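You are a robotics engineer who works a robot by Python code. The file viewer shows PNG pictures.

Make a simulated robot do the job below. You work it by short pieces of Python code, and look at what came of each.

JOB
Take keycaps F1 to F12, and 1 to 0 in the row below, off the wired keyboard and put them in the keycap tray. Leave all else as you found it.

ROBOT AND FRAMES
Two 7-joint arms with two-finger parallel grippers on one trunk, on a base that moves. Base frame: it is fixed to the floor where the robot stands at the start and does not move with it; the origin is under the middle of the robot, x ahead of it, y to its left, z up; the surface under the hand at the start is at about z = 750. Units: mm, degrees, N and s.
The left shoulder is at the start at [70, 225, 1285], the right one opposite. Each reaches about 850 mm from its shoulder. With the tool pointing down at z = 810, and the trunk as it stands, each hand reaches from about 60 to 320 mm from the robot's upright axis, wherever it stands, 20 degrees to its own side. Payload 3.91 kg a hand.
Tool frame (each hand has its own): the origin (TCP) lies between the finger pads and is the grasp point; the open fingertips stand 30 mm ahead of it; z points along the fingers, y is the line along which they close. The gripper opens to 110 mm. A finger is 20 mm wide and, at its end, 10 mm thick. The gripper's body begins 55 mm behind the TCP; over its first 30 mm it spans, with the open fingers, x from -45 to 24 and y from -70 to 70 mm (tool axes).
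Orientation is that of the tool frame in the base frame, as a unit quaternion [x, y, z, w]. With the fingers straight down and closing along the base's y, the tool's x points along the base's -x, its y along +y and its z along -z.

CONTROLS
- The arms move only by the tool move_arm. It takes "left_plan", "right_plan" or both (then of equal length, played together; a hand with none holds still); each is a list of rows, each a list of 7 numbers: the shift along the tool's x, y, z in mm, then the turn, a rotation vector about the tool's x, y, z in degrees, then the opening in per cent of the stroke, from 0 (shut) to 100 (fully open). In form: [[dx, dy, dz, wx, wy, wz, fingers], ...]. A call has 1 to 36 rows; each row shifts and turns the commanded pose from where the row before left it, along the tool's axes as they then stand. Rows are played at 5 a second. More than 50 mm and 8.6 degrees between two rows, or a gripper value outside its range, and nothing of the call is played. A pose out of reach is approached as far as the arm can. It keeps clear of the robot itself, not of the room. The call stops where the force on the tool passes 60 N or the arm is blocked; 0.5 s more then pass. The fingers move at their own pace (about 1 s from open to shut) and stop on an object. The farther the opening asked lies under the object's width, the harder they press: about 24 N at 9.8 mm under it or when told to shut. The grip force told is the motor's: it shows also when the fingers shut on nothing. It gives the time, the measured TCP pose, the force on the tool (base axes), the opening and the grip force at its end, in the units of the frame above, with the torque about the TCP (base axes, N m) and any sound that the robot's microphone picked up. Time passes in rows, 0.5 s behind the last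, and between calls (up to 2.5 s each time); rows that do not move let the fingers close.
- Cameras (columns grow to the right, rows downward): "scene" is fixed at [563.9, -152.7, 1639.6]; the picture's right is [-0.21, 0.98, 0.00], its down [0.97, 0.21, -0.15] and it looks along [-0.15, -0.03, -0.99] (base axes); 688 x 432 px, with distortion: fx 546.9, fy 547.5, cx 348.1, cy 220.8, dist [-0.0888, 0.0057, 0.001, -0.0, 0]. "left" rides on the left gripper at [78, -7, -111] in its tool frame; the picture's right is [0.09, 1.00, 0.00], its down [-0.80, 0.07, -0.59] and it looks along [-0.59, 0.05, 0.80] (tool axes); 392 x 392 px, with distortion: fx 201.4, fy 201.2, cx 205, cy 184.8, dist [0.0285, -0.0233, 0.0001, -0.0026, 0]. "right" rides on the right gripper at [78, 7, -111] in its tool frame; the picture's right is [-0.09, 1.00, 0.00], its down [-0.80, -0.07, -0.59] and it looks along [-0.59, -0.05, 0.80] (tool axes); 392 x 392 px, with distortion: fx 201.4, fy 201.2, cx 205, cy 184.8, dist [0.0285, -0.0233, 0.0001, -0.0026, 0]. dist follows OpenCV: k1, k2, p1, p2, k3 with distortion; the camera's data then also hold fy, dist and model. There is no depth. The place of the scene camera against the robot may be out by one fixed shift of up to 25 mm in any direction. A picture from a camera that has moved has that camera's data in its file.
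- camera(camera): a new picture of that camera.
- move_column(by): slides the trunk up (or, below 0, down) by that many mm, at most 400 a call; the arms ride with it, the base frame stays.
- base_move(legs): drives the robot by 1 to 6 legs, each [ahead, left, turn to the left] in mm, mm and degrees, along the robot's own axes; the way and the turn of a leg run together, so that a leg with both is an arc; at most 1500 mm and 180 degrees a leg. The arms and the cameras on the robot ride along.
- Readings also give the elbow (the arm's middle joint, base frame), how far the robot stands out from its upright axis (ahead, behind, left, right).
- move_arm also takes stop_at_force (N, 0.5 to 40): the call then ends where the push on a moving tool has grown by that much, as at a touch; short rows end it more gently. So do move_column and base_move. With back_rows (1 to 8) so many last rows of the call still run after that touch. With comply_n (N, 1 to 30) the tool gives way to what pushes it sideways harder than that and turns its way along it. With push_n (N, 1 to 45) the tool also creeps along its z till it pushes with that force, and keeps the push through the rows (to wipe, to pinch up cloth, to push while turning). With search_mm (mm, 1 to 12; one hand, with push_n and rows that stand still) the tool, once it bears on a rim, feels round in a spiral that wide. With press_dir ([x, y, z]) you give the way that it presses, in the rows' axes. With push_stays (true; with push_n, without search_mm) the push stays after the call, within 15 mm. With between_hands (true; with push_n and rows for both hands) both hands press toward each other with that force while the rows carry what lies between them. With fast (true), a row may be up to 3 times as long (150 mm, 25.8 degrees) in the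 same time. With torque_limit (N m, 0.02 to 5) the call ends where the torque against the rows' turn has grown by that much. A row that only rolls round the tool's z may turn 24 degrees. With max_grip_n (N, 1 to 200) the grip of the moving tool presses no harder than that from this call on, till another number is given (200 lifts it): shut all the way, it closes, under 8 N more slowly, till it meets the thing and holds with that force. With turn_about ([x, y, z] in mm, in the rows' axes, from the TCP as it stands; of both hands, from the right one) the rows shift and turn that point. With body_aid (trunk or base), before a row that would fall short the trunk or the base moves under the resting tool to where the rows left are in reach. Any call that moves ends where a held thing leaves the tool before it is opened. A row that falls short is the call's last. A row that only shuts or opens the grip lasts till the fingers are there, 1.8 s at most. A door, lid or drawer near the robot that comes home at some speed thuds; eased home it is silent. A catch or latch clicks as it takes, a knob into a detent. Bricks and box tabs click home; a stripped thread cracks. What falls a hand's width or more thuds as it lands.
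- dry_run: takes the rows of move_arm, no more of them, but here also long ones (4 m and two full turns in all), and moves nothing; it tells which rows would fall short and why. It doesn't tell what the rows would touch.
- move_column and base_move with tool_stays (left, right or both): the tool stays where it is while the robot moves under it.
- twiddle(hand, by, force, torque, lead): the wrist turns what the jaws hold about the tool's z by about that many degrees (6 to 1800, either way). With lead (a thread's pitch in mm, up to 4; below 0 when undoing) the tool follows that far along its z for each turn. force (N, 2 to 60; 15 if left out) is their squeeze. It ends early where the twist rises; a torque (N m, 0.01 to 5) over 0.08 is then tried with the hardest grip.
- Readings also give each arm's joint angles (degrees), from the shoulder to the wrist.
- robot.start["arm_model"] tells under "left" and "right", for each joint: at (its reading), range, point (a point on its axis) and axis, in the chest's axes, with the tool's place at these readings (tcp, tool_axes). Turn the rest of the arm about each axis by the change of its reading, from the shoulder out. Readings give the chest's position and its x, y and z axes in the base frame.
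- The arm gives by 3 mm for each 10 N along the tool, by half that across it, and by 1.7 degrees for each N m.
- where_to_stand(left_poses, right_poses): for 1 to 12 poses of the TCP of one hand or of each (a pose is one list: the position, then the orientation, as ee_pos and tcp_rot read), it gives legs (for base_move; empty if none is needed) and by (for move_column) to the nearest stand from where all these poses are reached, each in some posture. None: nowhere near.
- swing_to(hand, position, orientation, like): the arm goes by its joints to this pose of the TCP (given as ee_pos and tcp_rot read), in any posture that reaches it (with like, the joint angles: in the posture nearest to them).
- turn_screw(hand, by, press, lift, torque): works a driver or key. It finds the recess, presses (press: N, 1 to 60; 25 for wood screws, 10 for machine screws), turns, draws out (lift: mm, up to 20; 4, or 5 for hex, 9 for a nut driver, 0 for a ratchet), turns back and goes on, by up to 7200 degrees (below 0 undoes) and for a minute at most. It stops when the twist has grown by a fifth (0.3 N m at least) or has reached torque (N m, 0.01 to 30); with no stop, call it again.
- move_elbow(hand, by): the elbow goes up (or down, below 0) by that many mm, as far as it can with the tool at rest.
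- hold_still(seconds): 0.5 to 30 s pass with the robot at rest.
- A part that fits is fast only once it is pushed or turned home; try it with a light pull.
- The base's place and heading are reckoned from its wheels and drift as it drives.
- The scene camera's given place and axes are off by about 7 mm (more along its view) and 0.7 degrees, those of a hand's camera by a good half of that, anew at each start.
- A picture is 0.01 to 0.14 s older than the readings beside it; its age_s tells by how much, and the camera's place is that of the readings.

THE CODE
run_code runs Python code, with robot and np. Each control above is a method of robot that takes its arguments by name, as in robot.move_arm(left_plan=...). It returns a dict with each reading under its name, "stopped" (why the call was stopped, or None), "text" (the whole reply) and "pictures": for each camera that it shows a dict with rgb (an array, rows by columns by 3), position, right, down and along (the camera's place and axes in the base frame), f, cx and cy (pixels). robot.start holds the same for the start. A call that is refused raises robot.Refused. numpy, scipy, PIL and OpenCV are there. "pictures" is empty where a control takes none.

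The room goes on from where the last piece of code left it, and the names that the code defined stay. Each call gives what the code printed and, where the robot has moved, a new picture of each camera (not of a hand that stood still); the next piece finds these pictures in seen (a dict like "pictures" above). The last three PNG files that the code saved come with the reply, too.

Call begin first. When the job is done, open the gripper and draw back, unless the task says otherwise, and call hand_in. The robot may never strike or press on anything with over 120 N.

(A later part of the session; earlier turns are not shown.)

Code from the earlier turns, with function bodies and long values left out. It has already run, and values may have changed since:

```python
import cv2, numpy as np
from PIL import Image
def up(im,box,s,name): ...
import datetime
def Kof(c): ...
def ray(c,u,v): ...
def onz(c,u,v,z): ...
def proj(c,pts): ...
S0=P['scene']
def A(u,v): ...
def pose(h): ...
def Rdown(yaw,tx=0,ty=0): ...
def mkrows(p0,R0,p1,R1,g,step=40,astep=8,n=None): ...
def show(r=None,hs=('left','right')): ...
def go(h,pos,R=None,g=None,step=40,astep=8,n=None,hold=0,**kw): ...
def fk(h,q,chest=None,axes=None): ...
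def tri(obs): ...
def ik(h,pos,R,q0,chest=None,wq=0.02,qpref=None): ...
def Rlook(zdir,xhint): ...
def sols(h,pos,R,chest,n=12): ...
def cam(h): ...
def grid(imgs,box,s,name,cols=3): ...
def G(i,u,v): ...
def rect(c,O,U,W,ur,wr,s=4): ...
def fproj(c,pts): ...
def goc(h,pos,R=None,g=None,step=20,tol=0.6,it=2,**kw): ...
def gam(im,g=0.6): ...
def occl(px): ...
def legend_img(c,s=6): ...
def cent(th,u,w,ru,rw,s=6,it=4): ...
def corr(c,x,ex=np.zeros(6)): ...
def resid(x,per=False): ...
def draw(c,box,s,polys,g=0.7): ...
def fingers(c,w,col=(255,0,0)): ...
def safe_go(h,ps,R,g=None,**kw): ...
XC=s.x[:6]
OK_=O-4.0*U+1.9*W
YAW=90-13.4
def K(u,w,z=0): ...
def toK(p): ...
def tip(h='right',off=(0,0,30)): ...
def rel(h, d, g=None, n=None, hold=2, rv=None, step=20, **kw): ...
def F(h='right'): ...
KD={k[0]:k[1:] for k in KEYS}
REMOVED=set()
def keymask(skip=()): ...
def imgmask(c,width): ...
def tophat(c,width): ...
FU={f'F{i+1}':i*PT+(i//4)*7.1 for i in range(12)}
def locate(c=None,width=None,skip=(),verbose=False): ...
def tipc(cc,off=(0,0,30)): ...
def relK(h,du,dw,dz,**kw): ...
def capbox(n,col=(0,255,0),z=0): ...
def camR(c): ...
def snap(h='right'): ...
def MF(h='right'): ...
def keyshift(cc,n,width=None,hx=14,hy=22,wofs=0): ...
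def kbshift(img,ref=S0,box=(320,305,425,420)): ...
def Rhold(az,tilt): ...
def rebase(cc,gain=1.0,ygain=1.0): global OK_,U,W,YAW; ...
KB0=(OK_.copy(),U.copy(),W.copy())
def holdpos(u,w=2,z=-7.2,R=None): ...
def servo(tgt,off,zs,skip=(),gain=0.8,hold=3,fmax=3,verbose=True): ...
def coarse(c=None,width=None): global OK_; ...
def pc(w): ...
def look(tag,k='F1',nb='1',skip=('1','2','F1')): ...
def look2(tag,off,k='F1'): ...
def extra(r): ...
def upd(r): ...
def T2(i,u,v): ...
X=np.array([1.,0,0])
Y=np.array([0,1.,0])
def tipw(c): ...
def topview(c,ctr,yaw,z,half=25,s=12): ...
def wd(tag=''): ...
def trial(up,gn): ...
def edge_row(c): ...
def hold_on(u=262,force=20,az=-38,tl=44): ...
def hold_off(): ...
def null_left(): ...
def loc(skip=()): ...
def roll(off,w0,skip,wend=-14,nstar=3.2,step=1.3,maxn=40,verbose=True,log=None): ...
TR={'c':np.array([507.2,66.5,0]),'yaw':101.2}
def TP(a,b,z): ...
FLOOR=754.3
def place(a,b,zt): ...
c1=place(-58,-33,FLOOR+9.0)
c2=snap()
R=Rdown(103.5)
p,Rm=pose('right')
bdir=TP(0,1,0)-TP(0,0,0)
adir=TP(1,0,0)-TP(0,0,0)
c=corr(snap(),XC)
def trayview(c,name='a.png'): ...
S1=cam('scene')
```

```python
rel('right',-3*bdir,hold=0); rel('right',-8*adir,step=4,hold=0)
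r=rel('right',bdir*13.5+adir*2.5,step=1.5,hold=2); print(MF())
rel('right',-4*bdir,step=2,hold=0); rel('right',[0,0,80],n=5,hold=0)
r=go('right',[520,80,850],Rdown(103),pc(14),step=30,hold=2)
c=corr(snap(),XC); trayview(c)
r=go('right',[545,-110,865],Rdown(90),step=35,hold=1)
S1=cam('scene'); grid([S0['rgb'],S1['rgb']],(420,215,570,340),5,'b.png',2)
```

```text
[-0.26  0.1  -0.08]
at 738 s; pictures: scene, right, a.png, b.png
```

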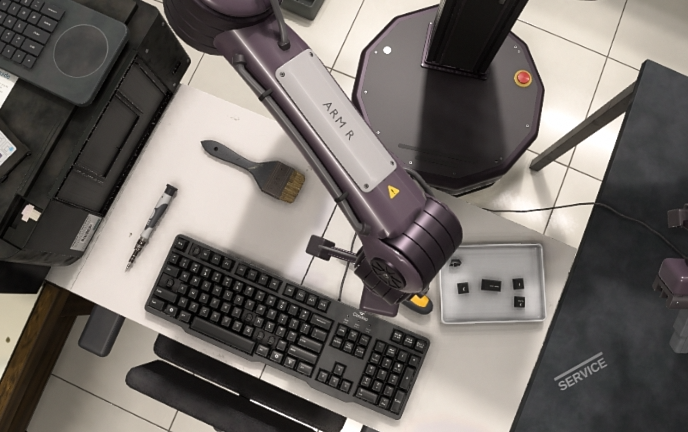

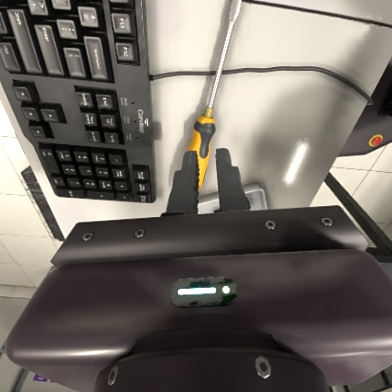

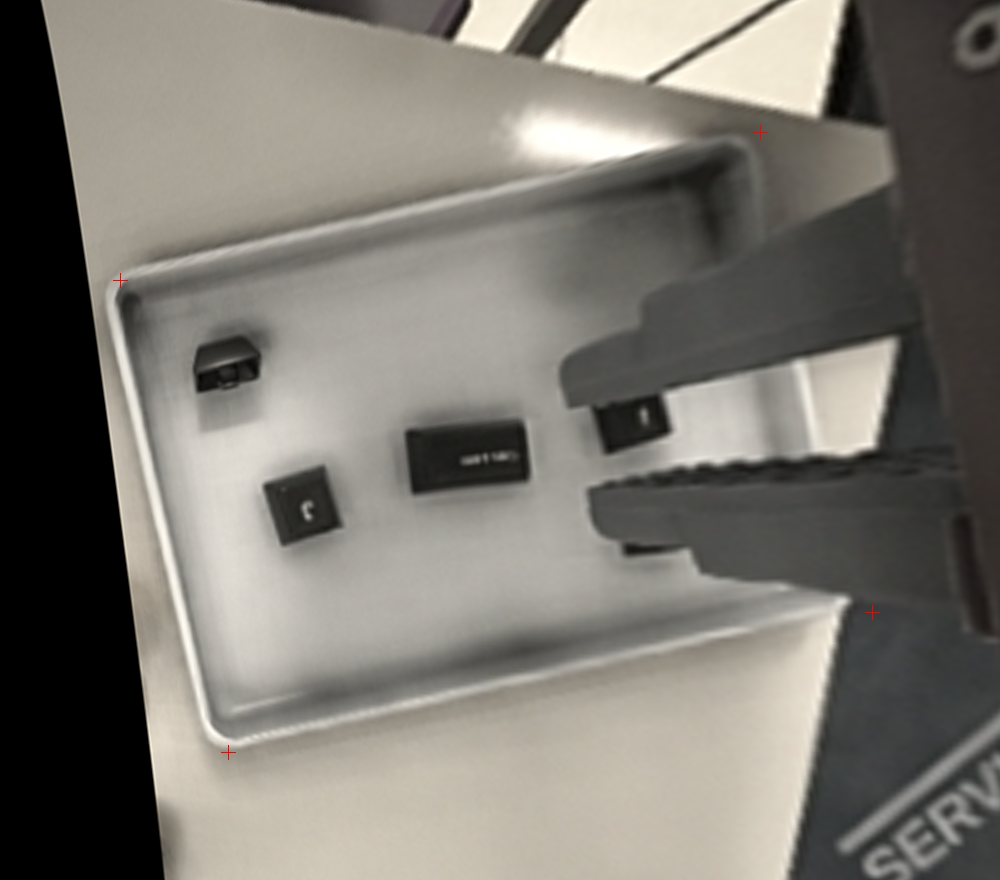

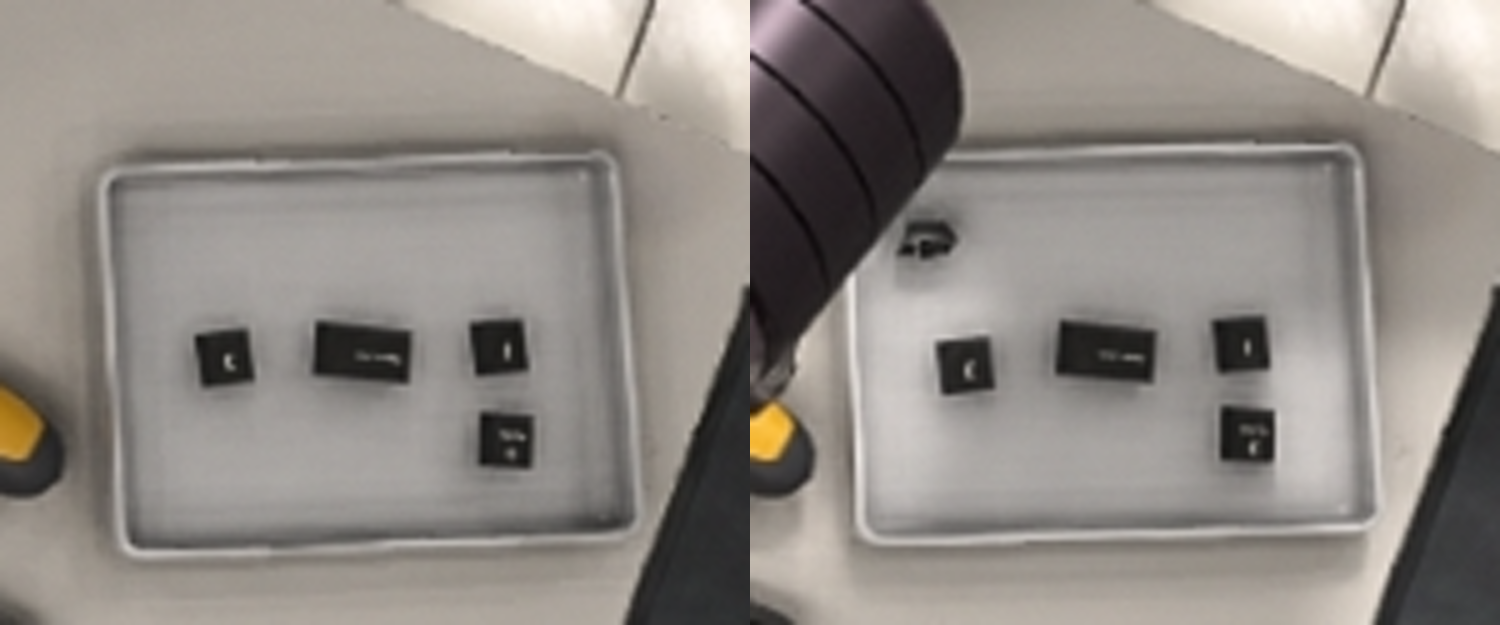

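```python
TR={'c':np.array([520.,70.7,0]),'yaw':103.}
def nbrs(k):
    u,w,_=KD[k]
    return tuple(n for n,(a,b,_) in KD.items() if (n==k) or (abs(a-u)<19 and 10<b-w<30))
def approach_F(k,du=-2.5):
    u=FU[k]; R=Rdown(YAW,10,0); off=(0,7+10.3,30)
    go('right',K(u+du,9,60)-R.apply(off),R,pc(14),step=35,hold=2)
    cc=loc(); rebase(cc,0.7,0.5)
def roll_F(k,du=-2.5,z0=-0.6,verbose=True):
    u=FU[k]; R=Rdown(YAW,10,0); off=(0,7+10.3,30); sk=nbrs(k)
    go('right',K(u+du,9,19)-R.apply(off),R,pc(14),step=15,hold=1)
    cc=loc(sk); rebase(cc,0.6,0.4)
    cc,t=servo((u+du,9.0),off,(14,10,7,4),skip=sk,gain=0.6,hold=1,verbose=False)
    if t[1]<8.3 or abs(t[0]-u-du)>1.5:
        relK('right',0,0,6,hold=0); cc,t=servo((u+du,9.3),off,(7,4),skip=sk,gain=0.8,hold=1,verbose=False)
    print('above',t-[u,0,0])
    relK('right',0,0,z0-t[2],hold=3,step=2)
    log=[]
    cc,t,snd=roll(off,0,sk,log=log,verbose=verbose)
    print(k,'end',t-[u,0,0],MF(),snd)
    return log,t,snd
def unload():
    f=MF(); relK('right',0.25*f[0],0.25*f[1],0.3,hold=1)
    relK('right',0,0,4,n=8,hold=0); relK('right',0,0,12,n=3,hold=0)
def over_F(k,du=-1.5,w=-10.8):
    R=Rdown(YAW,10,0)
    go('right',K(FU[k]+du,w,22)-R.apply([0,0,30]),R,pc(24),hold=2)
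    return loc((k,))
approach_F('F2'); hold_on(); null_left()
log,t,snd=roll_F('F2')
unload(); cc=over_F('F2')
Image.fromarray(draw(cc,(150,90,270,190),6,[],.5)).save('a.png')
```

```text
hold [262.48   4.16  -7.42] [ 1.53  1.17 19.74]
left [ 1.36 -0.96 21.57]
above [-2.72  9.21  5.05]
0 [16.28  8.84 -1.51] [-0.35 -0.    1.04] 19.1 [ 0.39 -0.18]
1 [16.19  7.6  -0.81] [-0.11  0.11 -0.72] 18.2 [0.07 0.67]
2 [16.29  7.51 -1.23] [-0.44  1.98  0.43] 17.9 [0.16 0.31]
3 [16.28  7.07 -1.19] [-1.88  3.43  0.3 ] 17.5 [-0.55  0.53]
   >> ['heard: pop, click']
4 [16.9   4.86 -1.23] [-0.08  0.61  0.39] 15.4 [-0.02  0.02]
5 [17.08  4.01 -0.46] [-0.77  0.97  0.68] 15.0 [-0.02 -0.56]
6 [17.04  3.81 -0.68] [-0.66  2.14  0.87] 14.7 [0.03 0.1 ]
7 [16.69  3.09  0.61] [0.79 2.19 1.76] 14.7 [-0.06 -0.34]
8 [16.33  1.77  2.32] [0.04 3.48 2.78] 14.6 [-0.02 -0.55]
9 [16.52  0.91  3.33] [0.11 2.6  2.86] 14.6 [ 0.2  -0.59]
10 [16.35 -0.38  4.92] [-0.18  2.77  2.73] 14.9 [-0.01  0.17]
11 [16.37 -1.18  5.61] [0.16 2.13 2.34] 15.0 [0.53 0.08]
12 [16.35 -2.37  6.46] [-0.28  1.43  2.62] 15.1 [-0.66 -0.32]
13 [16.44 -3.3   6.89] [-0.69  1.09  2.5 ] 15.1 [-0.04 -0.1 ]
14 [16.41 -5.21  7.73] [-0.67  1.36  2.71] 15.2 [ 0.12 -0.37]
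15 [16.43 -6.47  8.  ] [-0.23  0.55  2.39] 15.2 [ 0.33 -0.71]
16 [16.39 -7.49  8.44] [-0.45  0.45  2.02] 15.5 [0.51 0.27]
17 [16.48 -8.89  8.38] [-1.82  0.57  3.72] 15.3 [0.81 0.75]
18 [16.44 -9.85  8.78] [-2.62  0.73  4.1 ] 15.7 [0.26 0.74]
19 [ 16.65 -10.2    8.63] [-2.37  0.92  3.88] 15.5 [0.67 0.28]
20 [ 16.49 -12.62   9.41] [-2.91  1.07  4.17] 16.6 [0.43 0.43]
21 [ 16.51 -14.13   9.49] [-2.1   0.3   4.42] 17.0 [-0.19 -0.1 ]
F2 end [ -2.49 -14.13   9.49] [-2.1   0.3   4.42] ['heard: pop, click']
at 784 s; pictures: scene, right, left, a.png
```

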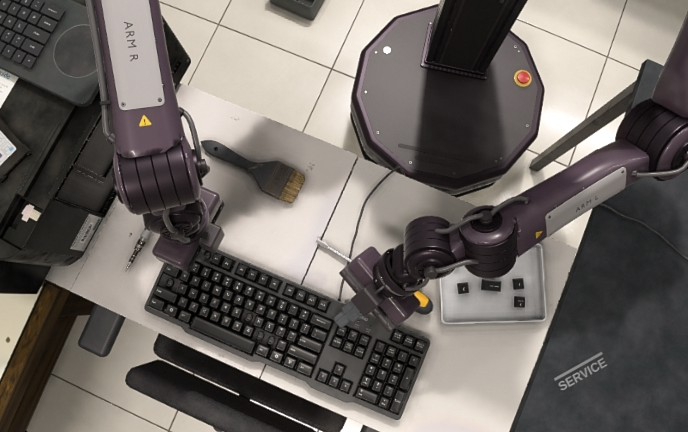

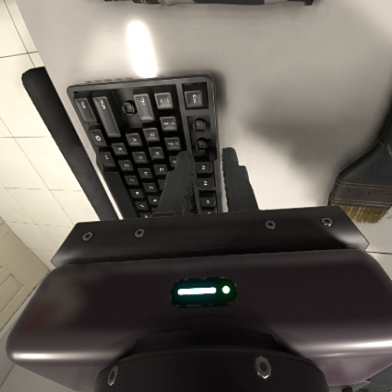

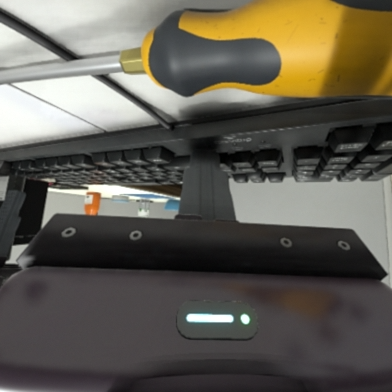

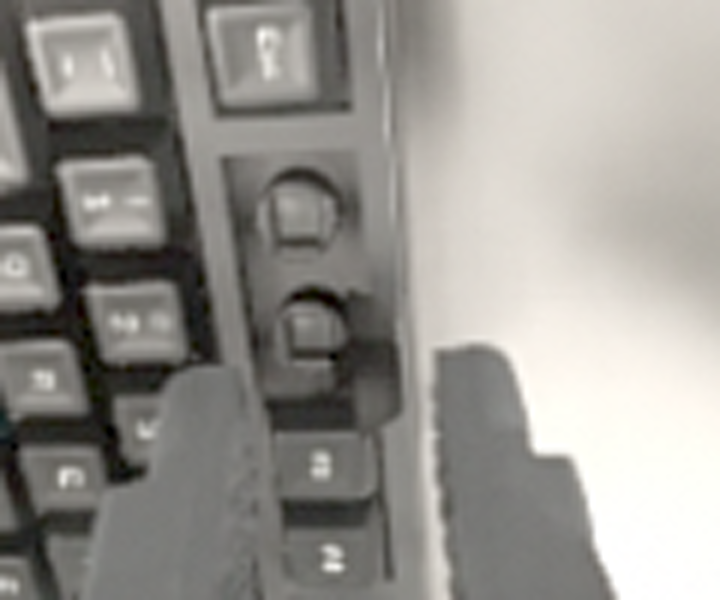

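```python
SLOTS=[(-58,-33,0),(-35,-35,0),(-12,-35,0),(11,-35,0),(34,-35,0),(57,-35,0),(-58,38,0),(-35,38,0),(-12,38,0),(11,38,0),
       (-58,-19,1),(-35,-19,1),(-12,-19,1),(11,-19,1),(34,-19,1),(57,-19,1),(-58,22,1),(-35,22,1),(-12,22,1),(11,22,1),(-63,2,1),(63,3,1)]
DONE=['F1']
def pick(k,u,w,z=0.3):
    cc,t=servo((u,w),(0,0,30),(14,7,z),skip=(k,),gain=0.7,hold=1,verbose=False)
    r=relK('right',0,0,0,g=0,hold=5,max_grip_n=7)
    r=relK('right',0,0,0,hold=2); w0=r['right_gripper_width']
    r=relK('right',0,0,25,n=7,hold=1); w1=r['right_gripper_width']
    print(k,'picked at',t-[u,w,0],'width',w0,w1,'gf',r['right_grasp_force'])
    return 8.5<w1<12, snap()
def deliver(k):
    a,b,hi=SLOTS[len(DONE)]
    relK('right',0,0,40,n=3,hold=0)
    if pose('left')[0][1]<200: hold_off()
    go('right',[545,-110,865],Rdown(90,6),step=40,hold=0)
    r=go('right',TP(a,b,850),Rdown(103,6),step=40,hold=0)
    assert 8.5<r['right_gripper_width']<12, 'cap lost'
    c=place(a,b,FLOOR+(19.5 if hi else 10)); DONE.append(k); REMOVED.add(k)
    c2=snap()
    go('right',[560,-130,870],Rdown(88,8),step=40,hold=0)
    return c2
ok,c=pick('F2',FU['F2']-1.5,-10.8)
if ok: c2=deliver('F2'); grid([gam(c['rgb'],.6),gam(c2['rgb'],.7)],(120,60,300,200),4,'a.png',2)
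```

```text
F2 picked at [-0.38 -0.32  0.78] width 10.0 10.0 gf 5.6
placed at -35 -35 w 10.0 F [-0.52 -0.15  0.3 ]
at 810 s; pictures: scene, right, left, a.png
```

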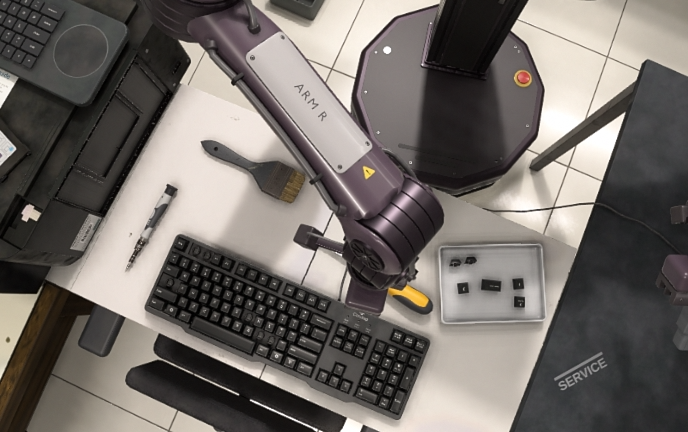

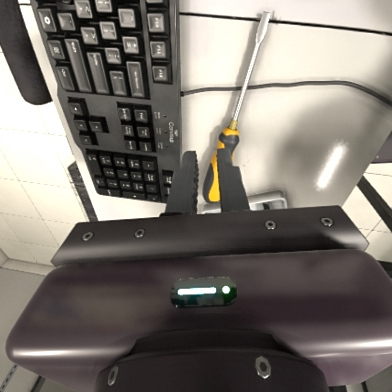

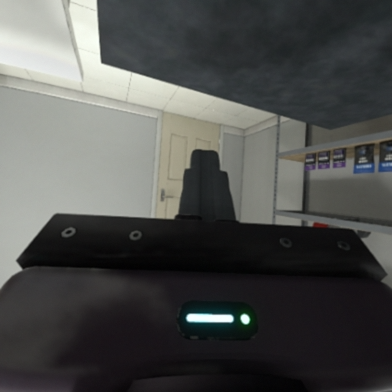

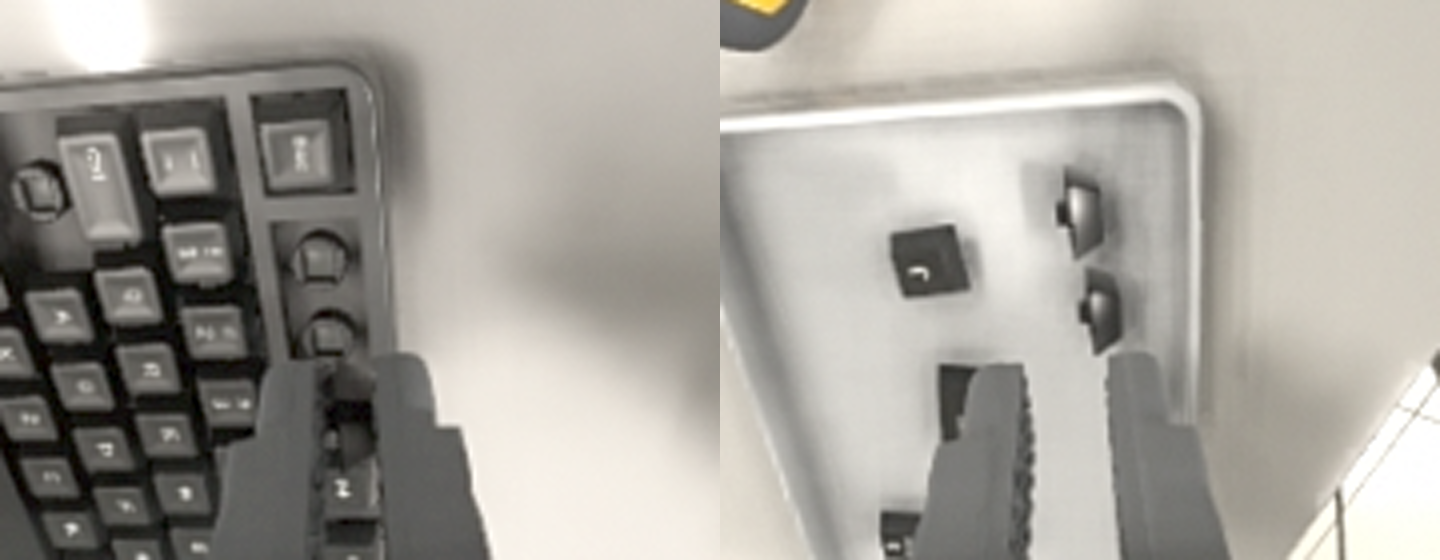

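```python
def cycle_F(k,hold=dict(),verbose=False):
    approach_F(k)
    if hold is not None: hold_on(**hold); null_left()
    log,t,snd=roll_F(k,verbose=verbose)
    good=t[1]<=-13.9 and MF()[2]>1.2
    unload(); cc=over_F(k); ims=[cc['rgb']]
    ok=False
    if good:
        ok,c=pick(k,FU[k]-1.5,-10.8); ims.append(c['rgb'])
        if ok: ims.append(deliver(k)['rgb'])
    grid([gam(i,.6) for i in ims],(130,60,290,200),3,'a.png',3)
    print(k,'good',good,'ok',ok,'kb',OK_-KB0[0],YAW,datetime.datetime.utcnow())
    return ok
cycle_F('F3')
```

```text
hold [258.89   3.53  -6.17] [ 4.36 -3.1  18.48]
left [ 0.76  1.11 17.43]
above [-3.13  9.67  3.75]
   >> ['heard: pop, click']
F3 end [ -1.51 -14.6    9.34] [-0.36  0.26  4.52] ['heard: pop, click']
F3 picked at [-0.95  1.42 -0.65] width 10.0 10.0 gf 11.8
placed at -12 -35 w 10.0 F [-0.19  0.01 -0.17]
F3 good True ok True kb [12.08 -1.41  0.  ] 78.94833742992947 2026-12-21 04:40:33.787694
at 883 s; pictures: scene, right, left, a.png
```

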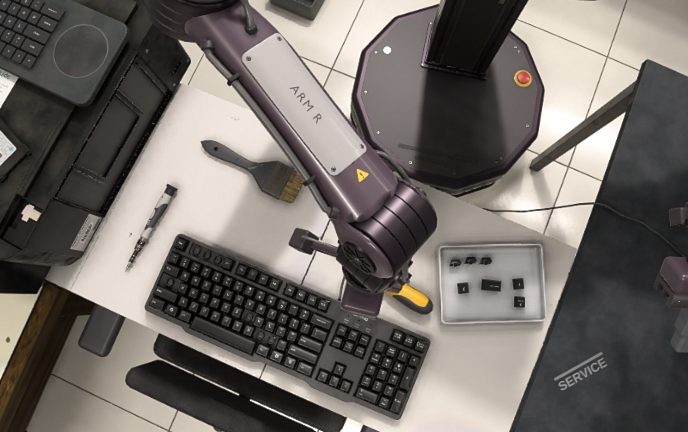

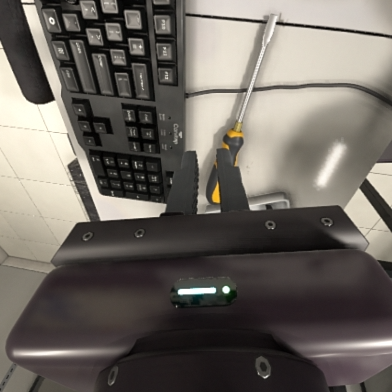

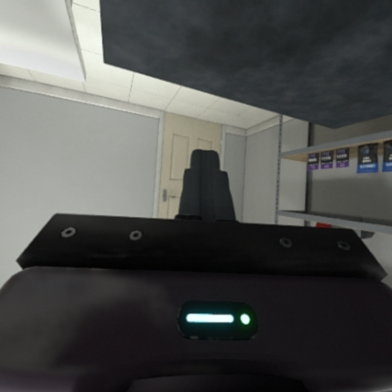

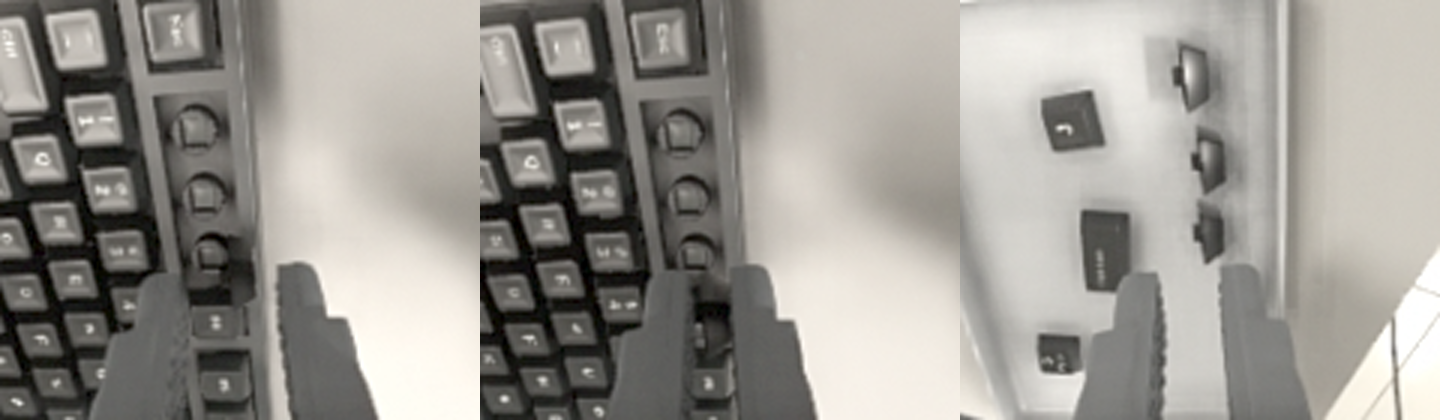

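```python
if cycle_F('F4'): cycle_F('F5')
```

```text
hold [264.05   6.06  -6.22] [ 4.23 -5.06 18.58]
left [ 0.77  0.19 17.86]
above [-2.93  8.8   2.6 ]
   >> ['heard: pop']
   >> ['heard: click']
lost contact
F4 end [ -2.67 -14.11   4.91] [ 0.27  0.15 -0.63] ['heard: pop', 'heard: click']
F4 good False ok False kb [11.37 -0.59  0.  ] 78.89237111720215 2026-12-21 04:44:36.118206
at 928 s; pictures: scene, right, left, a.png
```

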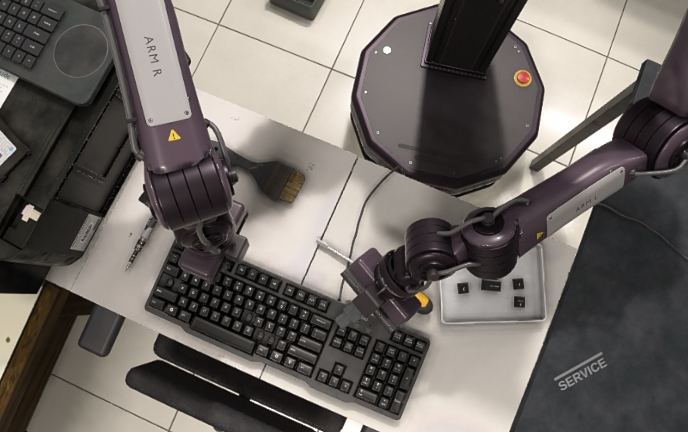

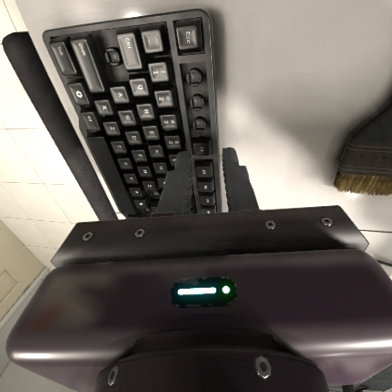

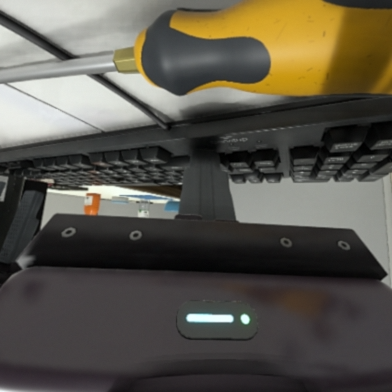

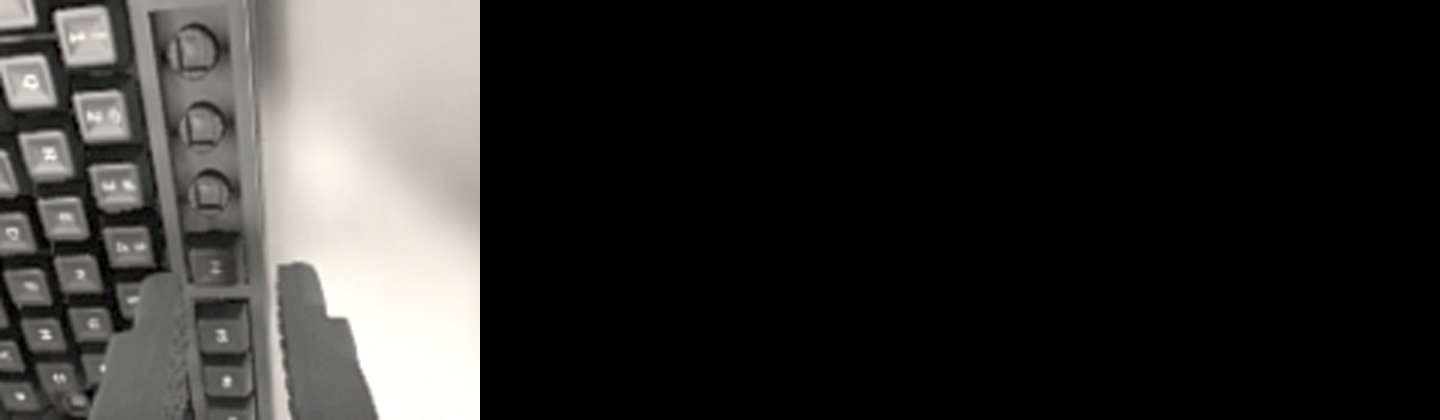

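```python
TRACE=[]
def roll(off,w0,skip,wend=-14,nstar=3.2,step=1.3,maxn=45,verbose=True,log=None):
    cc=loc(skip);t=tipc(cc,off); PV=np.array([w0-9.5,-6.9]); engaged=False; lost=0; sounds=[]; TRACE.clear()
    for i in range(maxn):
        f=MF(); pv=t[1:]-PV; e=pv/np.linalg.norm(pv); tg=np.array([-e[1],e[0]]); n=f[1:]@e
        if t[1]-w0<=wend: break
        if n>1.5 and t[1]-w0<6: engaged=True
        if not engaged: d=np.array([-0.9,0.1])
        else:
            st=min(step,max(0.5,t[1]-w0-wend+0.2))
            ns=nstar+2.3*np.clip((e[1]-0.6)/0.35,0,1)
            if n<ns-2: st*=0.6
            d=st*tg+np.clip(0.3*(n-ns),-0.8,0.8)*e
        r=relK('right',0,d[0],d[1],hold=2); sounds+=extra(r)
        cc=loc(skip);t=tipc(cc,off)
        if log is not None: log.append(cc)
        TRACE.append(f"{i} {t-[0,w0,0]} {MF()} {np.linalg.norm(t[1:]-PV):.1f} {cc['ex'][:2]} {extra(r)}")
        if verbose: print(TRACE[-1])
        if np.linalg.norm(MF())>11: print('too much force'); break
        lost=lost+1 if engaged and np.linalg.norm(MF())<0.9 else 0
        if lost>=2: print('lost contact'); break
    return cc,t,sounds
def cycle_F(k,hold=dict(),verbose=False,start=True):
    if start:
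        approach_F(k)
        if hold is not None: hold_on(**hold); null_left()
    log,t,snd=roll_F(k,verbose=verbose,z0=-0.9)
    good=t[1]<=-13.9 and MF()[2]>1.2
    if not good and not verbose: print('\n'.join(TRACE))
    unload(); cc=over_F(k); ims=[cc['rgb']]
    ok=False
    if good:
        ok,c=pick(k,FU[k]-1.5,-10.8); ims.append(c['rgb'])
        if ok: ims.append(deliver(k)['rgb'])
    else: ims=[c['rgb'] for c in log[-5:]]+ims
    grid([gam(i,.6) for i in ims],(130,60,290,200),3,'a.png',3)
    print(k,'good',good,'ok',ok,'kb',OK_-KB0[0],YAW,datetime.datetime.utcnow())
    return ok
cycle_F('F4',verbose=True,start=False)
```

```text
above [-2.47  8.8   3.69]
0 [53.86  7.64 -1.64] [ 0.17 -0.11  0.38] 17.9 [0.47 0.31] []
1 [53.97  6.98 -0.97] [-0.26  0.17  0.32] 17.5 [0.74 0.42] []
2 [53.92  6.34 -0.19] [0.04 0.21 0.64] 17.2 [0.48 0.1 ] []
   >> ['heard: click']
3 [54.68  5.05 -0.76] [-0.62  0.82  0.18] 15.8 [0.66 0.28] ['heard: click']
4 [54.95  4.19 -0.08] [-1.08  1.85  1.09] 15.3 [-0.03  0.45] []
5 [55.51  3.09  1.7 ] [-1.92  1.35  1.1 ] 15.3 [0.41 0.47] []
6 [55.16  2.99  1.96] [0.51 1.13 0.88] 15.3 [-0.8   0.27] []
7 [54.92  1.08  3.91] [1.19 2.47 2.49] 15.1 [ 0.09 -0.98] []
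8 [54.97 -0.25  4.83] [0.79 3.   2.9 ] 14.9 [0.81 0.79] []
9 [54.94 -0.48  4.9 ] [0.16 3.01 4.35] 14.9 [0.82 0.72] []
10 [54.89 -1.88  6.01] [1.06 2.52 4.08] 15.0 [0.55 0.25] []
11 [54.89 -2.21  6.17] [0.47 2.64 4.05] 15.0 [0.72 0.18] []
12 [54.85 -4.2   7.59] [1.2  1.21 3.39] 15.4 [0.38 0.24] []
13 [54.88 -5.87  7.95] [0.37 1.31 4.95] 15.3 [ 0.15 -0.31] []
14 [54.91 -6.83  8.13] [-0.18  1.02  4.82] 15.3 [0.31 0.18] []
15 [54.87 -7.81  8.19] [-0.37  0.98  6.2 ] 15.2 [ 0.64 -0.8 ] []
16 [54.9  -9.33  8.61] [0.64 0.75 4.57] 15.5 [1.08 0.05] []
17 [ 54.89 -10.55   8.87] [0.18 1.39 4.36] 15.8 [0.82 0.13] []
18 [ 54.83 -11.09   8.92] [0.1  1.49 5.42] 15.9 [0.4  0.45] []
19 [ 54.78 -12.71   9.31] [0.89 1.16 6.12] 16.5 [ 0.07 -0.06] []
20 [ 54.86 -14.57   9.04] [-0.8   1.06  7.74] 16.7 [0.46 1.15] []
F4 end [ -2.14 -14.57   9.04] [-0.8   1.06  7.74] ['heard: click']
F4 picked at [-0.23 -1.05  0.13] width 10.2 10.2 gf 4.7
placed at 11 -35 w 10.2 F [ 0.3  -0.01 -0.05]
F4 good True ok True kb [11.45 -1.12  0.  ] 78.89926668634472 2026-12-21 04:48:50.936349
at 982 s; pictures: scene, right, left, a.png
```

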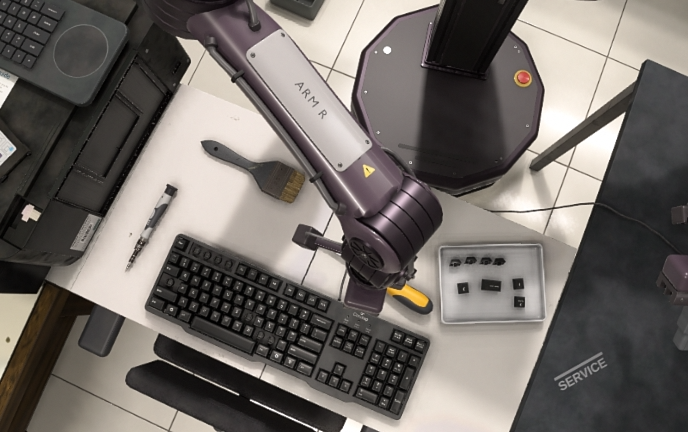

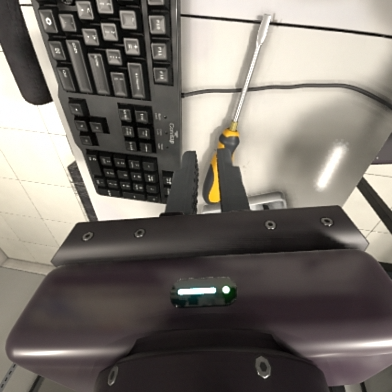

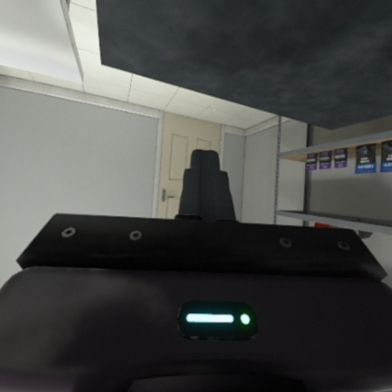

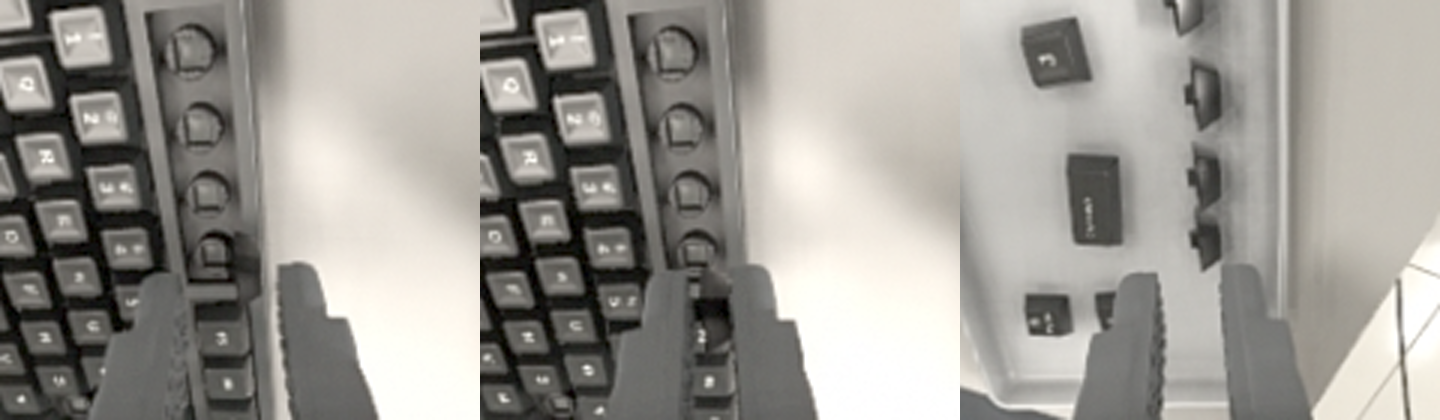

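```python
if cycle_F('F5'): cycle_F('F6')
```

```text
hold [263.45   2.45  -6.82] [ 4.2  -3.72 19.  ]
left [ 0.73  0.7  19.42]
above [-2.58  9.36  4.19]
   >> ['heard: pop, click']
F5 end [ -2.22 -14.06   9.33] [0.05 0.26 6.65] ['heard: pop, click']
F5 picked at [ 0.97 -0.78  0.98] width 10.3 10.3 gf 4.2
placed at 34 -35 w 10.3 F [ 0.57  0.02 -0.08]
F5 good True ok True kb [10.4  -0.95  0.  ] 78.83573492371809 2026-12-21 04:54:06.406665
hold [262.66   3.49  -6.97] [ 4.69 -2.6  19.37]
left [ 1.39  0.08 18.84]
above [-2.73  8.64  3.96]
   >> ['heard: pop']
   >> ['heard: click']
F6 end [ -2.98 -14.47   8.99] [-2.3   0.43  6.52] ['heard: pop', 'heard: click']
F6 picked at [ 0.46 -0.38  0.79] width 0.9 0.8 gf 0.1
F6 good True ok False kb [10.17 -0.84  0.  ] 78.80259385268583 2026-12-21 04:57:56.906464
at 1102 s; pictures: scene, right, left, a.png
```

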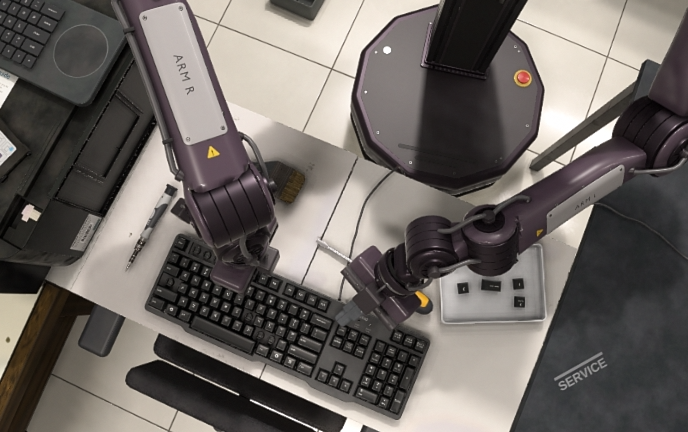

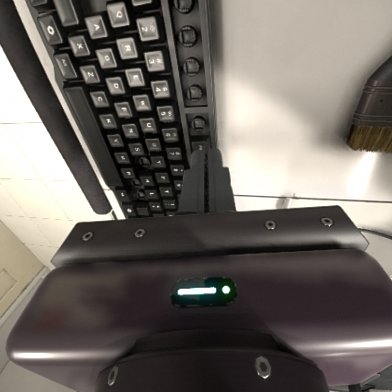

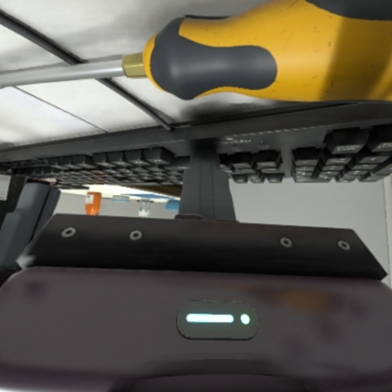

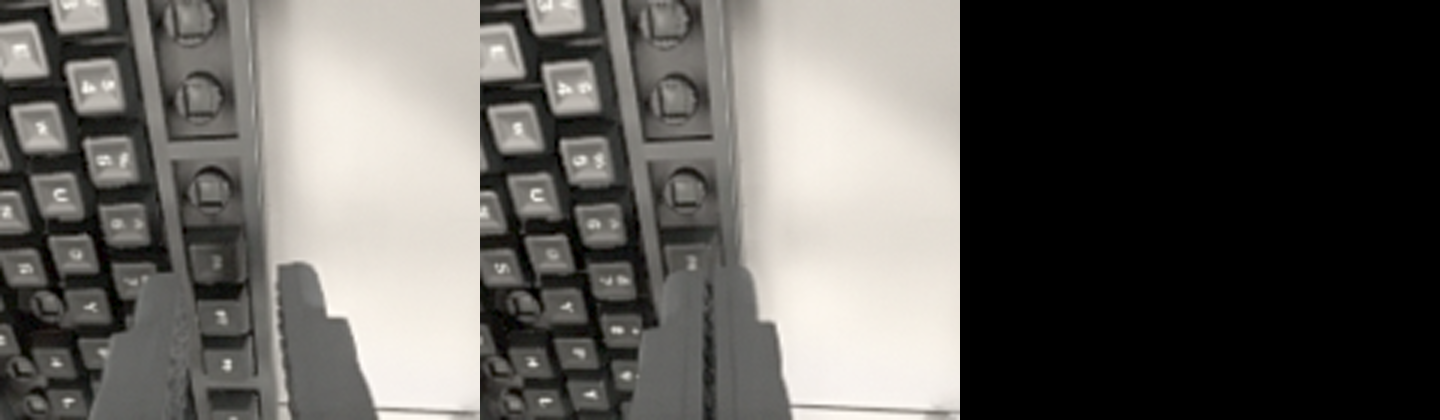

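```python
print('\n'.join(TRACE))
cc=over_F('F6'); print(keyshift(cc,'F6',hy=12),keyshift(cc,'F7',hy=12))
Image.fromarray(draw(cc,(150,90,270,190),6,[capbox('F6')],.5)).save('a.png')
```

```text
0 [99.48  8.57  0.28] [ 0.   -0.18  0.64] 19.4 [-0.87  0.44] []
1 [99.44  7.35 -0.18] [ 0.28  1.14 -0.2 ] 18.1 [-0.12 -0.93] []
2 [98.98  5.44  0.58] [ 0.75  0.7  -0.14] 16.7 [-0.47  1.09] ['heard: pop']
3 [99.04  4.78  0.33] [0.05 0.91 0.58] 16.0 [-0.38  0.24] []
4 [99.02  4.95  0.44] [-0.08  0.37  0.07] 16.2 [-0.38  0.21] []
5 [99.05  3.45  0.33] [0.17 1.86 1.32] 14.8 [-0.04  0.17] ['heard: click']
6 [99.02  2.28  1.99] [0.85 2.73 2.6 ] 14.8 [ 0.06 -0.1 ] []
7 [99.01  0.99  3.53] [0.86 1.91 1.81] 14.8 [-0.4  -0.26] []
8 [98.93  1.01  3.49] [1.35 2.41 2.61] 14.8 [-0.44 -0.34] []
9 [99.    0.12  4.43] [0.57 1.4  1.99] 14.9 [0.45 0.94] []
10 [99.   -0.13  4.41] [0.27 2.36 3.12] 14.7 [0.31 0.87] []
11 [98.91 -1.28  5.49] [0.47 2.85 2.87] 14.9 [-0.5   0.94] []
12 [98.9  -3.59  6.87] [-0.5   1.95  4.08] 15.0 [-0.41  0.08] []
13 [98.96 -4.54  7.19] [-0.1   1.7   3.95] 14.9 [-0.03 -0.18] []
14 [99.02 -5.3   7.23] [-0.4   2.22  5.22] 14.7 [-0.64  0.99] []
15 [99.02 -7.15  7.99] [-1.09  0.85  4.92] 15.1 [-0.32  0.92] []
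16 [98.98 -9.    8.26] [-1.27  0.33  5.8 ] 15.2 [0.2  0.99] []
17 [98.95 -9.1   8.25] [-1.33  1.12  5.58] 15.2 [0.26 1.01] []
18 [ 98.94 -10.26   8.65] [-1.68  2.1   6.09] 15.6 [0.4  0.84] []
19 [ 99.12 -13.45   8.77] [-2.29  1.19  6.64] 16.2 [-0.12  0.33] []
20 [ 99.12 -14.47   8.99] [-2.3   0.43  6.52] 16.7 [0.18 0.7 ] []
[-0.39 -0.42  0.97] [0.02 0.05 0.89]
at 1102 s; pictures: scene, right, a.png
```

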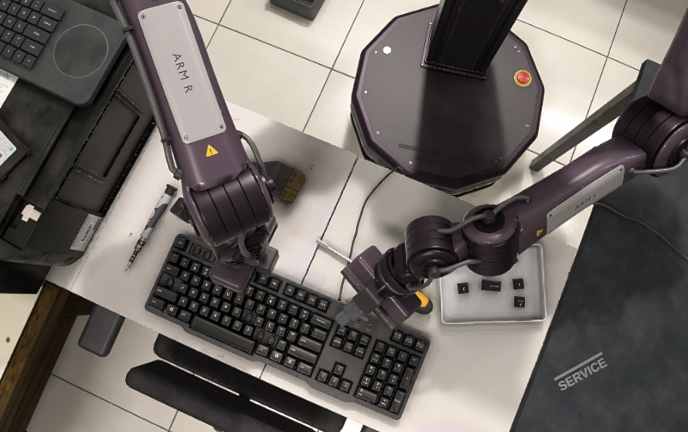

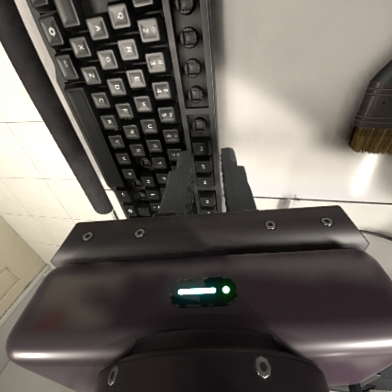

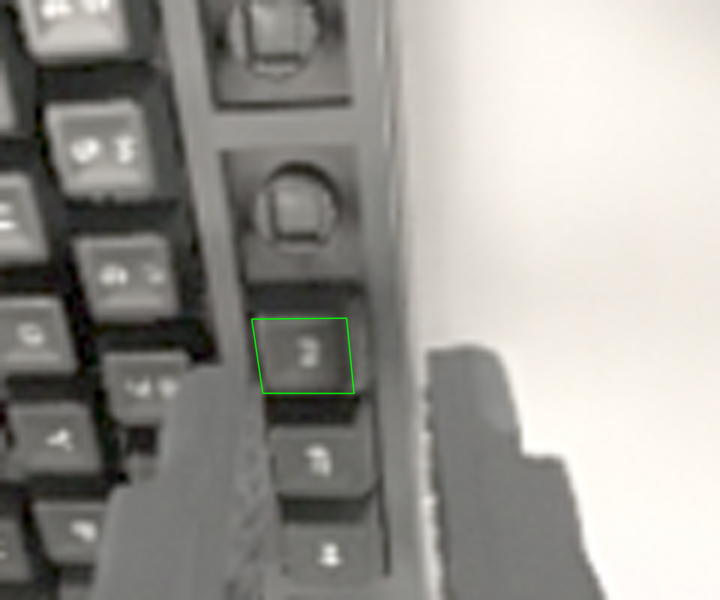

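```python
def unload():
    f=MF(); relK('right',0.25*f[0],-0.2,0.4,hold=1)
    relK('right',0,0,4.5,n=8,hold=0); relK('right',0,0,12,n=3,hold=0)
def roll_F(k,du=-2.5,z0=-0.9,verbose=True):
    u=FU[k]; R=Rdown(YAW,10,0); off=(0,7+10.3,30); sk=nbrs(k)
    go('right',K(u+du,9,19)-R.apply(off),R,pc(14),step=15,hold=1)
    cc=loc(sk); rebase(cc,0.6,0.4)
    cc,t=servo((u+du,9.0),off,(14,10,7,4),skip=sk,gain=0.6,hold=1,verbose=False)
    if t[1]<8.3 or abs(t[0]-u-du)>1.5:
        relK('right',0,0,6,hold=0); cc,t=servo((u+du,9.3),off,(7,4),skip=sk,gain=0.8,hold=1,verbose=False)
    print('above',t-[u,0,0])
    relK('right',0,0,z0-t[2],hold=3,step=2)
    log=[]
    cc,t,snd=roll(off,0,sk,log=log,verbose=verbose,wend=-15.8)
    print(k,'end',t-[u,0,0],MF(),snd)
    return log,t,snd
def inwell(cc,k):
    s_=keyshift(cc,k,hy=12); return s_[2]>0.8 and np.hypot(s_[0],s_[1])<2
def cycle_F(k,hold=dict(),verbose=False,start=True,tries=2):
    if start:
        approach_F(k)
        if hold is not None: hold_on(**hold); null_left()
    ok=False
    for tr in range(tries):
        log,t,snd=roll_F(k,verbose=verbose)
        good=t[1]<=-15 and MF()[2]>1.2
        if not good and not verbose: print('\n'.join(TRACE))
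        unload(); cc=over_F(k); ims=[cc['rgb']]
        if inwell(cc,k): print(k,'is in its well'); good=False; continue
        break
    if good:
        ok,c=pick(k,FU[k]-1.5,-10.8); ims.append(c['rgb'])
        if ok: ims.append(deliver(k)['rgb'])
    else: ims=[c['rgb'] for c in log[-5:]]+ims
    grid([gam(i,.6) for i in ims],(130,60,290,200),3,'a.png',3)
    print(k,'good',good,'ok',ok,'kb',OK_-KB0[0],YAW,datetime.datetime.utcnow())
    return ok
cycle_F('F6',start=False)
```

```text
above [-2.75  9.48  4.11]
   >> ['heard: click']
F6 end [ -2.15 -15.83   9.56] [-1.24  1.12  6.04] ['heard: click']
F6 is in its well
above [-2.87  9.4   2.96]
   >> ['heard: click']
   >> ['heard: click']
F6 end [ -2.3  -15.83   8.93] [-0.86  2.04  7.05] ['heard: click', 'heard: click']
F6 picked at [-0.2  -0.37 -0.67] width 9.9 9.9 gf 13.9
placed at 57 -35 w 9.9 F [-0.27  0.02 -0.32]
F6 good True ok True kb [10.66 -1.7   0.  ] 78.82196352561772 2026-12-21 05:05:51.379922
at 1187 s; pictures: scene, right, left, a.png
```

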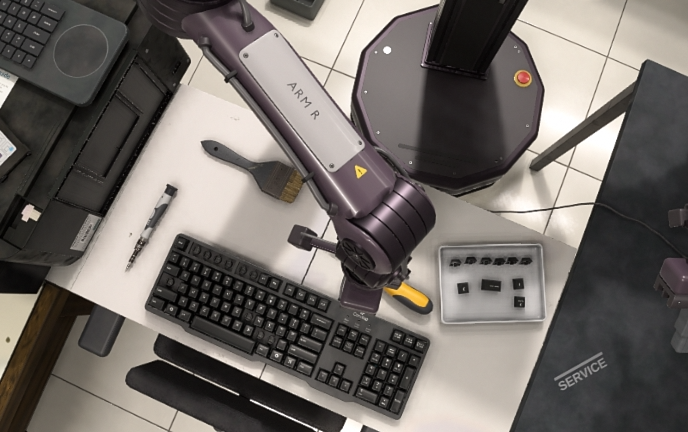

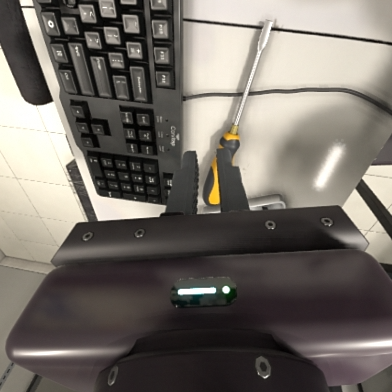

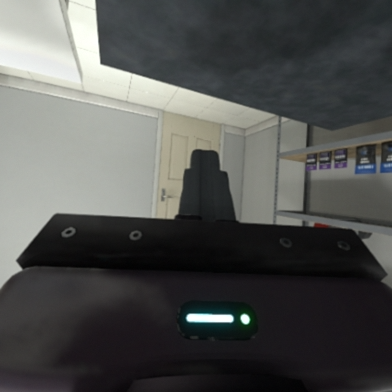

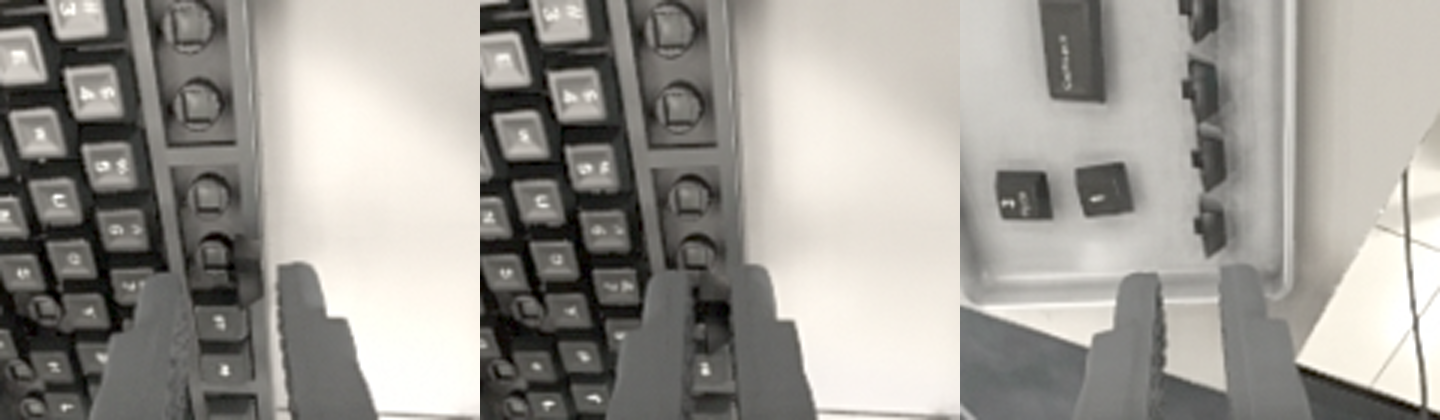

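```python
WEND=-16.8
def roll_F(k,du=-2.5,z0=-0.9,verbose=True):
    u=FU[k]; R=Rdown(YAW,10,0); off=(0,7+10.3,30); sk=nbrs(k)
    go('right',K(u+du,9,19)-R.apply(off),R,pc(14),step=15,hold=1)
    cc=loc(sk); rebase(cc,0.6,0.4)
    cc,t=servo((u+du,9.0),off,(14,10,7,4),skip=sk,gain=0.6,hold=1,verbose=False)
    if t[1]<8.3 or abs(t[0]-u-du)>1.5:
        relK('right',0,0,6,hold=0); cc,t=servo((u+du,9.3),off,(7,4),skip=sk,gain=0.8,hold=1,verbose=False)
    print('above',t-[u,0,0])
    relK('right',0,0,z0-t[2],hold=3,step=2)
    log=[]
    cc,t,snd=roll(off,0,sk,log=log,verbose=verbose,wend=WEND)
    print(k,'end',t-[u,0,0],MF(),snd); print('\n'.join(TRACE[-4:]))
    return log,t,snd
if cycle_F('F7',tries=3): cycle_F('F8',tries=3)
```

```text
hold [261.05   3.67  -6.63] [ 3.34 -3.52 19.3 ]
left [-1.06  0.29 17.61]
above [-2.69  8.79  4.06]
   >> ['heard: pop, click']
F7 end [ -2.11 -17.36   9.14] [-0.24  0.53  7.84] ['heard: pop, click']
20 [119.32 -13.75   8.73] [-0.34  0.75  7.36] 16.2 [0.4 1.3] []
21 [119.34 -13.82   8.71] [-1.22  1.69  7.08] 16.2 [0.45 1.21] []
22 [119.27 -15.51   8.94] [-1.16  1.62  7.55] 16.9 [0.87 1.71] []
23 [118.99 -17.36   9.14] [-0.24  0.53  7.84] 17.9 [0.45 1.51] []
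F7 is in its well
above [-2.54  8.57  3.59]
   >> ['heard: click']
F7 end [ -2.27 -17.22   8.26] [ 1.68  1.64 10.18] ['heard: click']
21 [119.04 -13.61   8.38] [1.92 1.58 6.37] 15.8 [-0.54 -0.32] []
22 [119.06 -15.57   8.28] [1.24 1.59 7.42] 16.4 [0.08 0.15] []
23 [119.07 -15.7    8.05] [1.3  2.13 8.3 ] 16.2 [0.11 0.1 ] []
24 [118.83 -17.22   8.26] [ 1.68  1.64 10.18] 17.0 [-0.53  0.93] []
F7 is in its well
above [-1.12  9.13  3.43]
   >> ['heard: click']
F7 end [ -1.55 -17.5    9.13] [-0.91  0.82  7.73] ['heard: click']
20 [119.52 -14.8    8.75] [0.28 0.61 6.4 ] 16.5 [0.21 0.17] []
21 [119.52 -14.99   8.67] [-1.16  1.66  7.01] 16.5 [0.2  0.05] []
22 [119.5  -15.94   8.86] [-0.5   2.27  7.39] 17.0 [1.12 0.19] []
23 [119.55 -17.5    9.13] [-0.91  0.82  7.73] 17.9 [0.51 0.7 ] []
F7 is in its well
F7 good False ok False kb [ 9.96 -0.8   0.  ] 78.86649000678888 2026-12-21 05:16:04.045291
at 1286 s; pictures: scene, right, left, a.png
```

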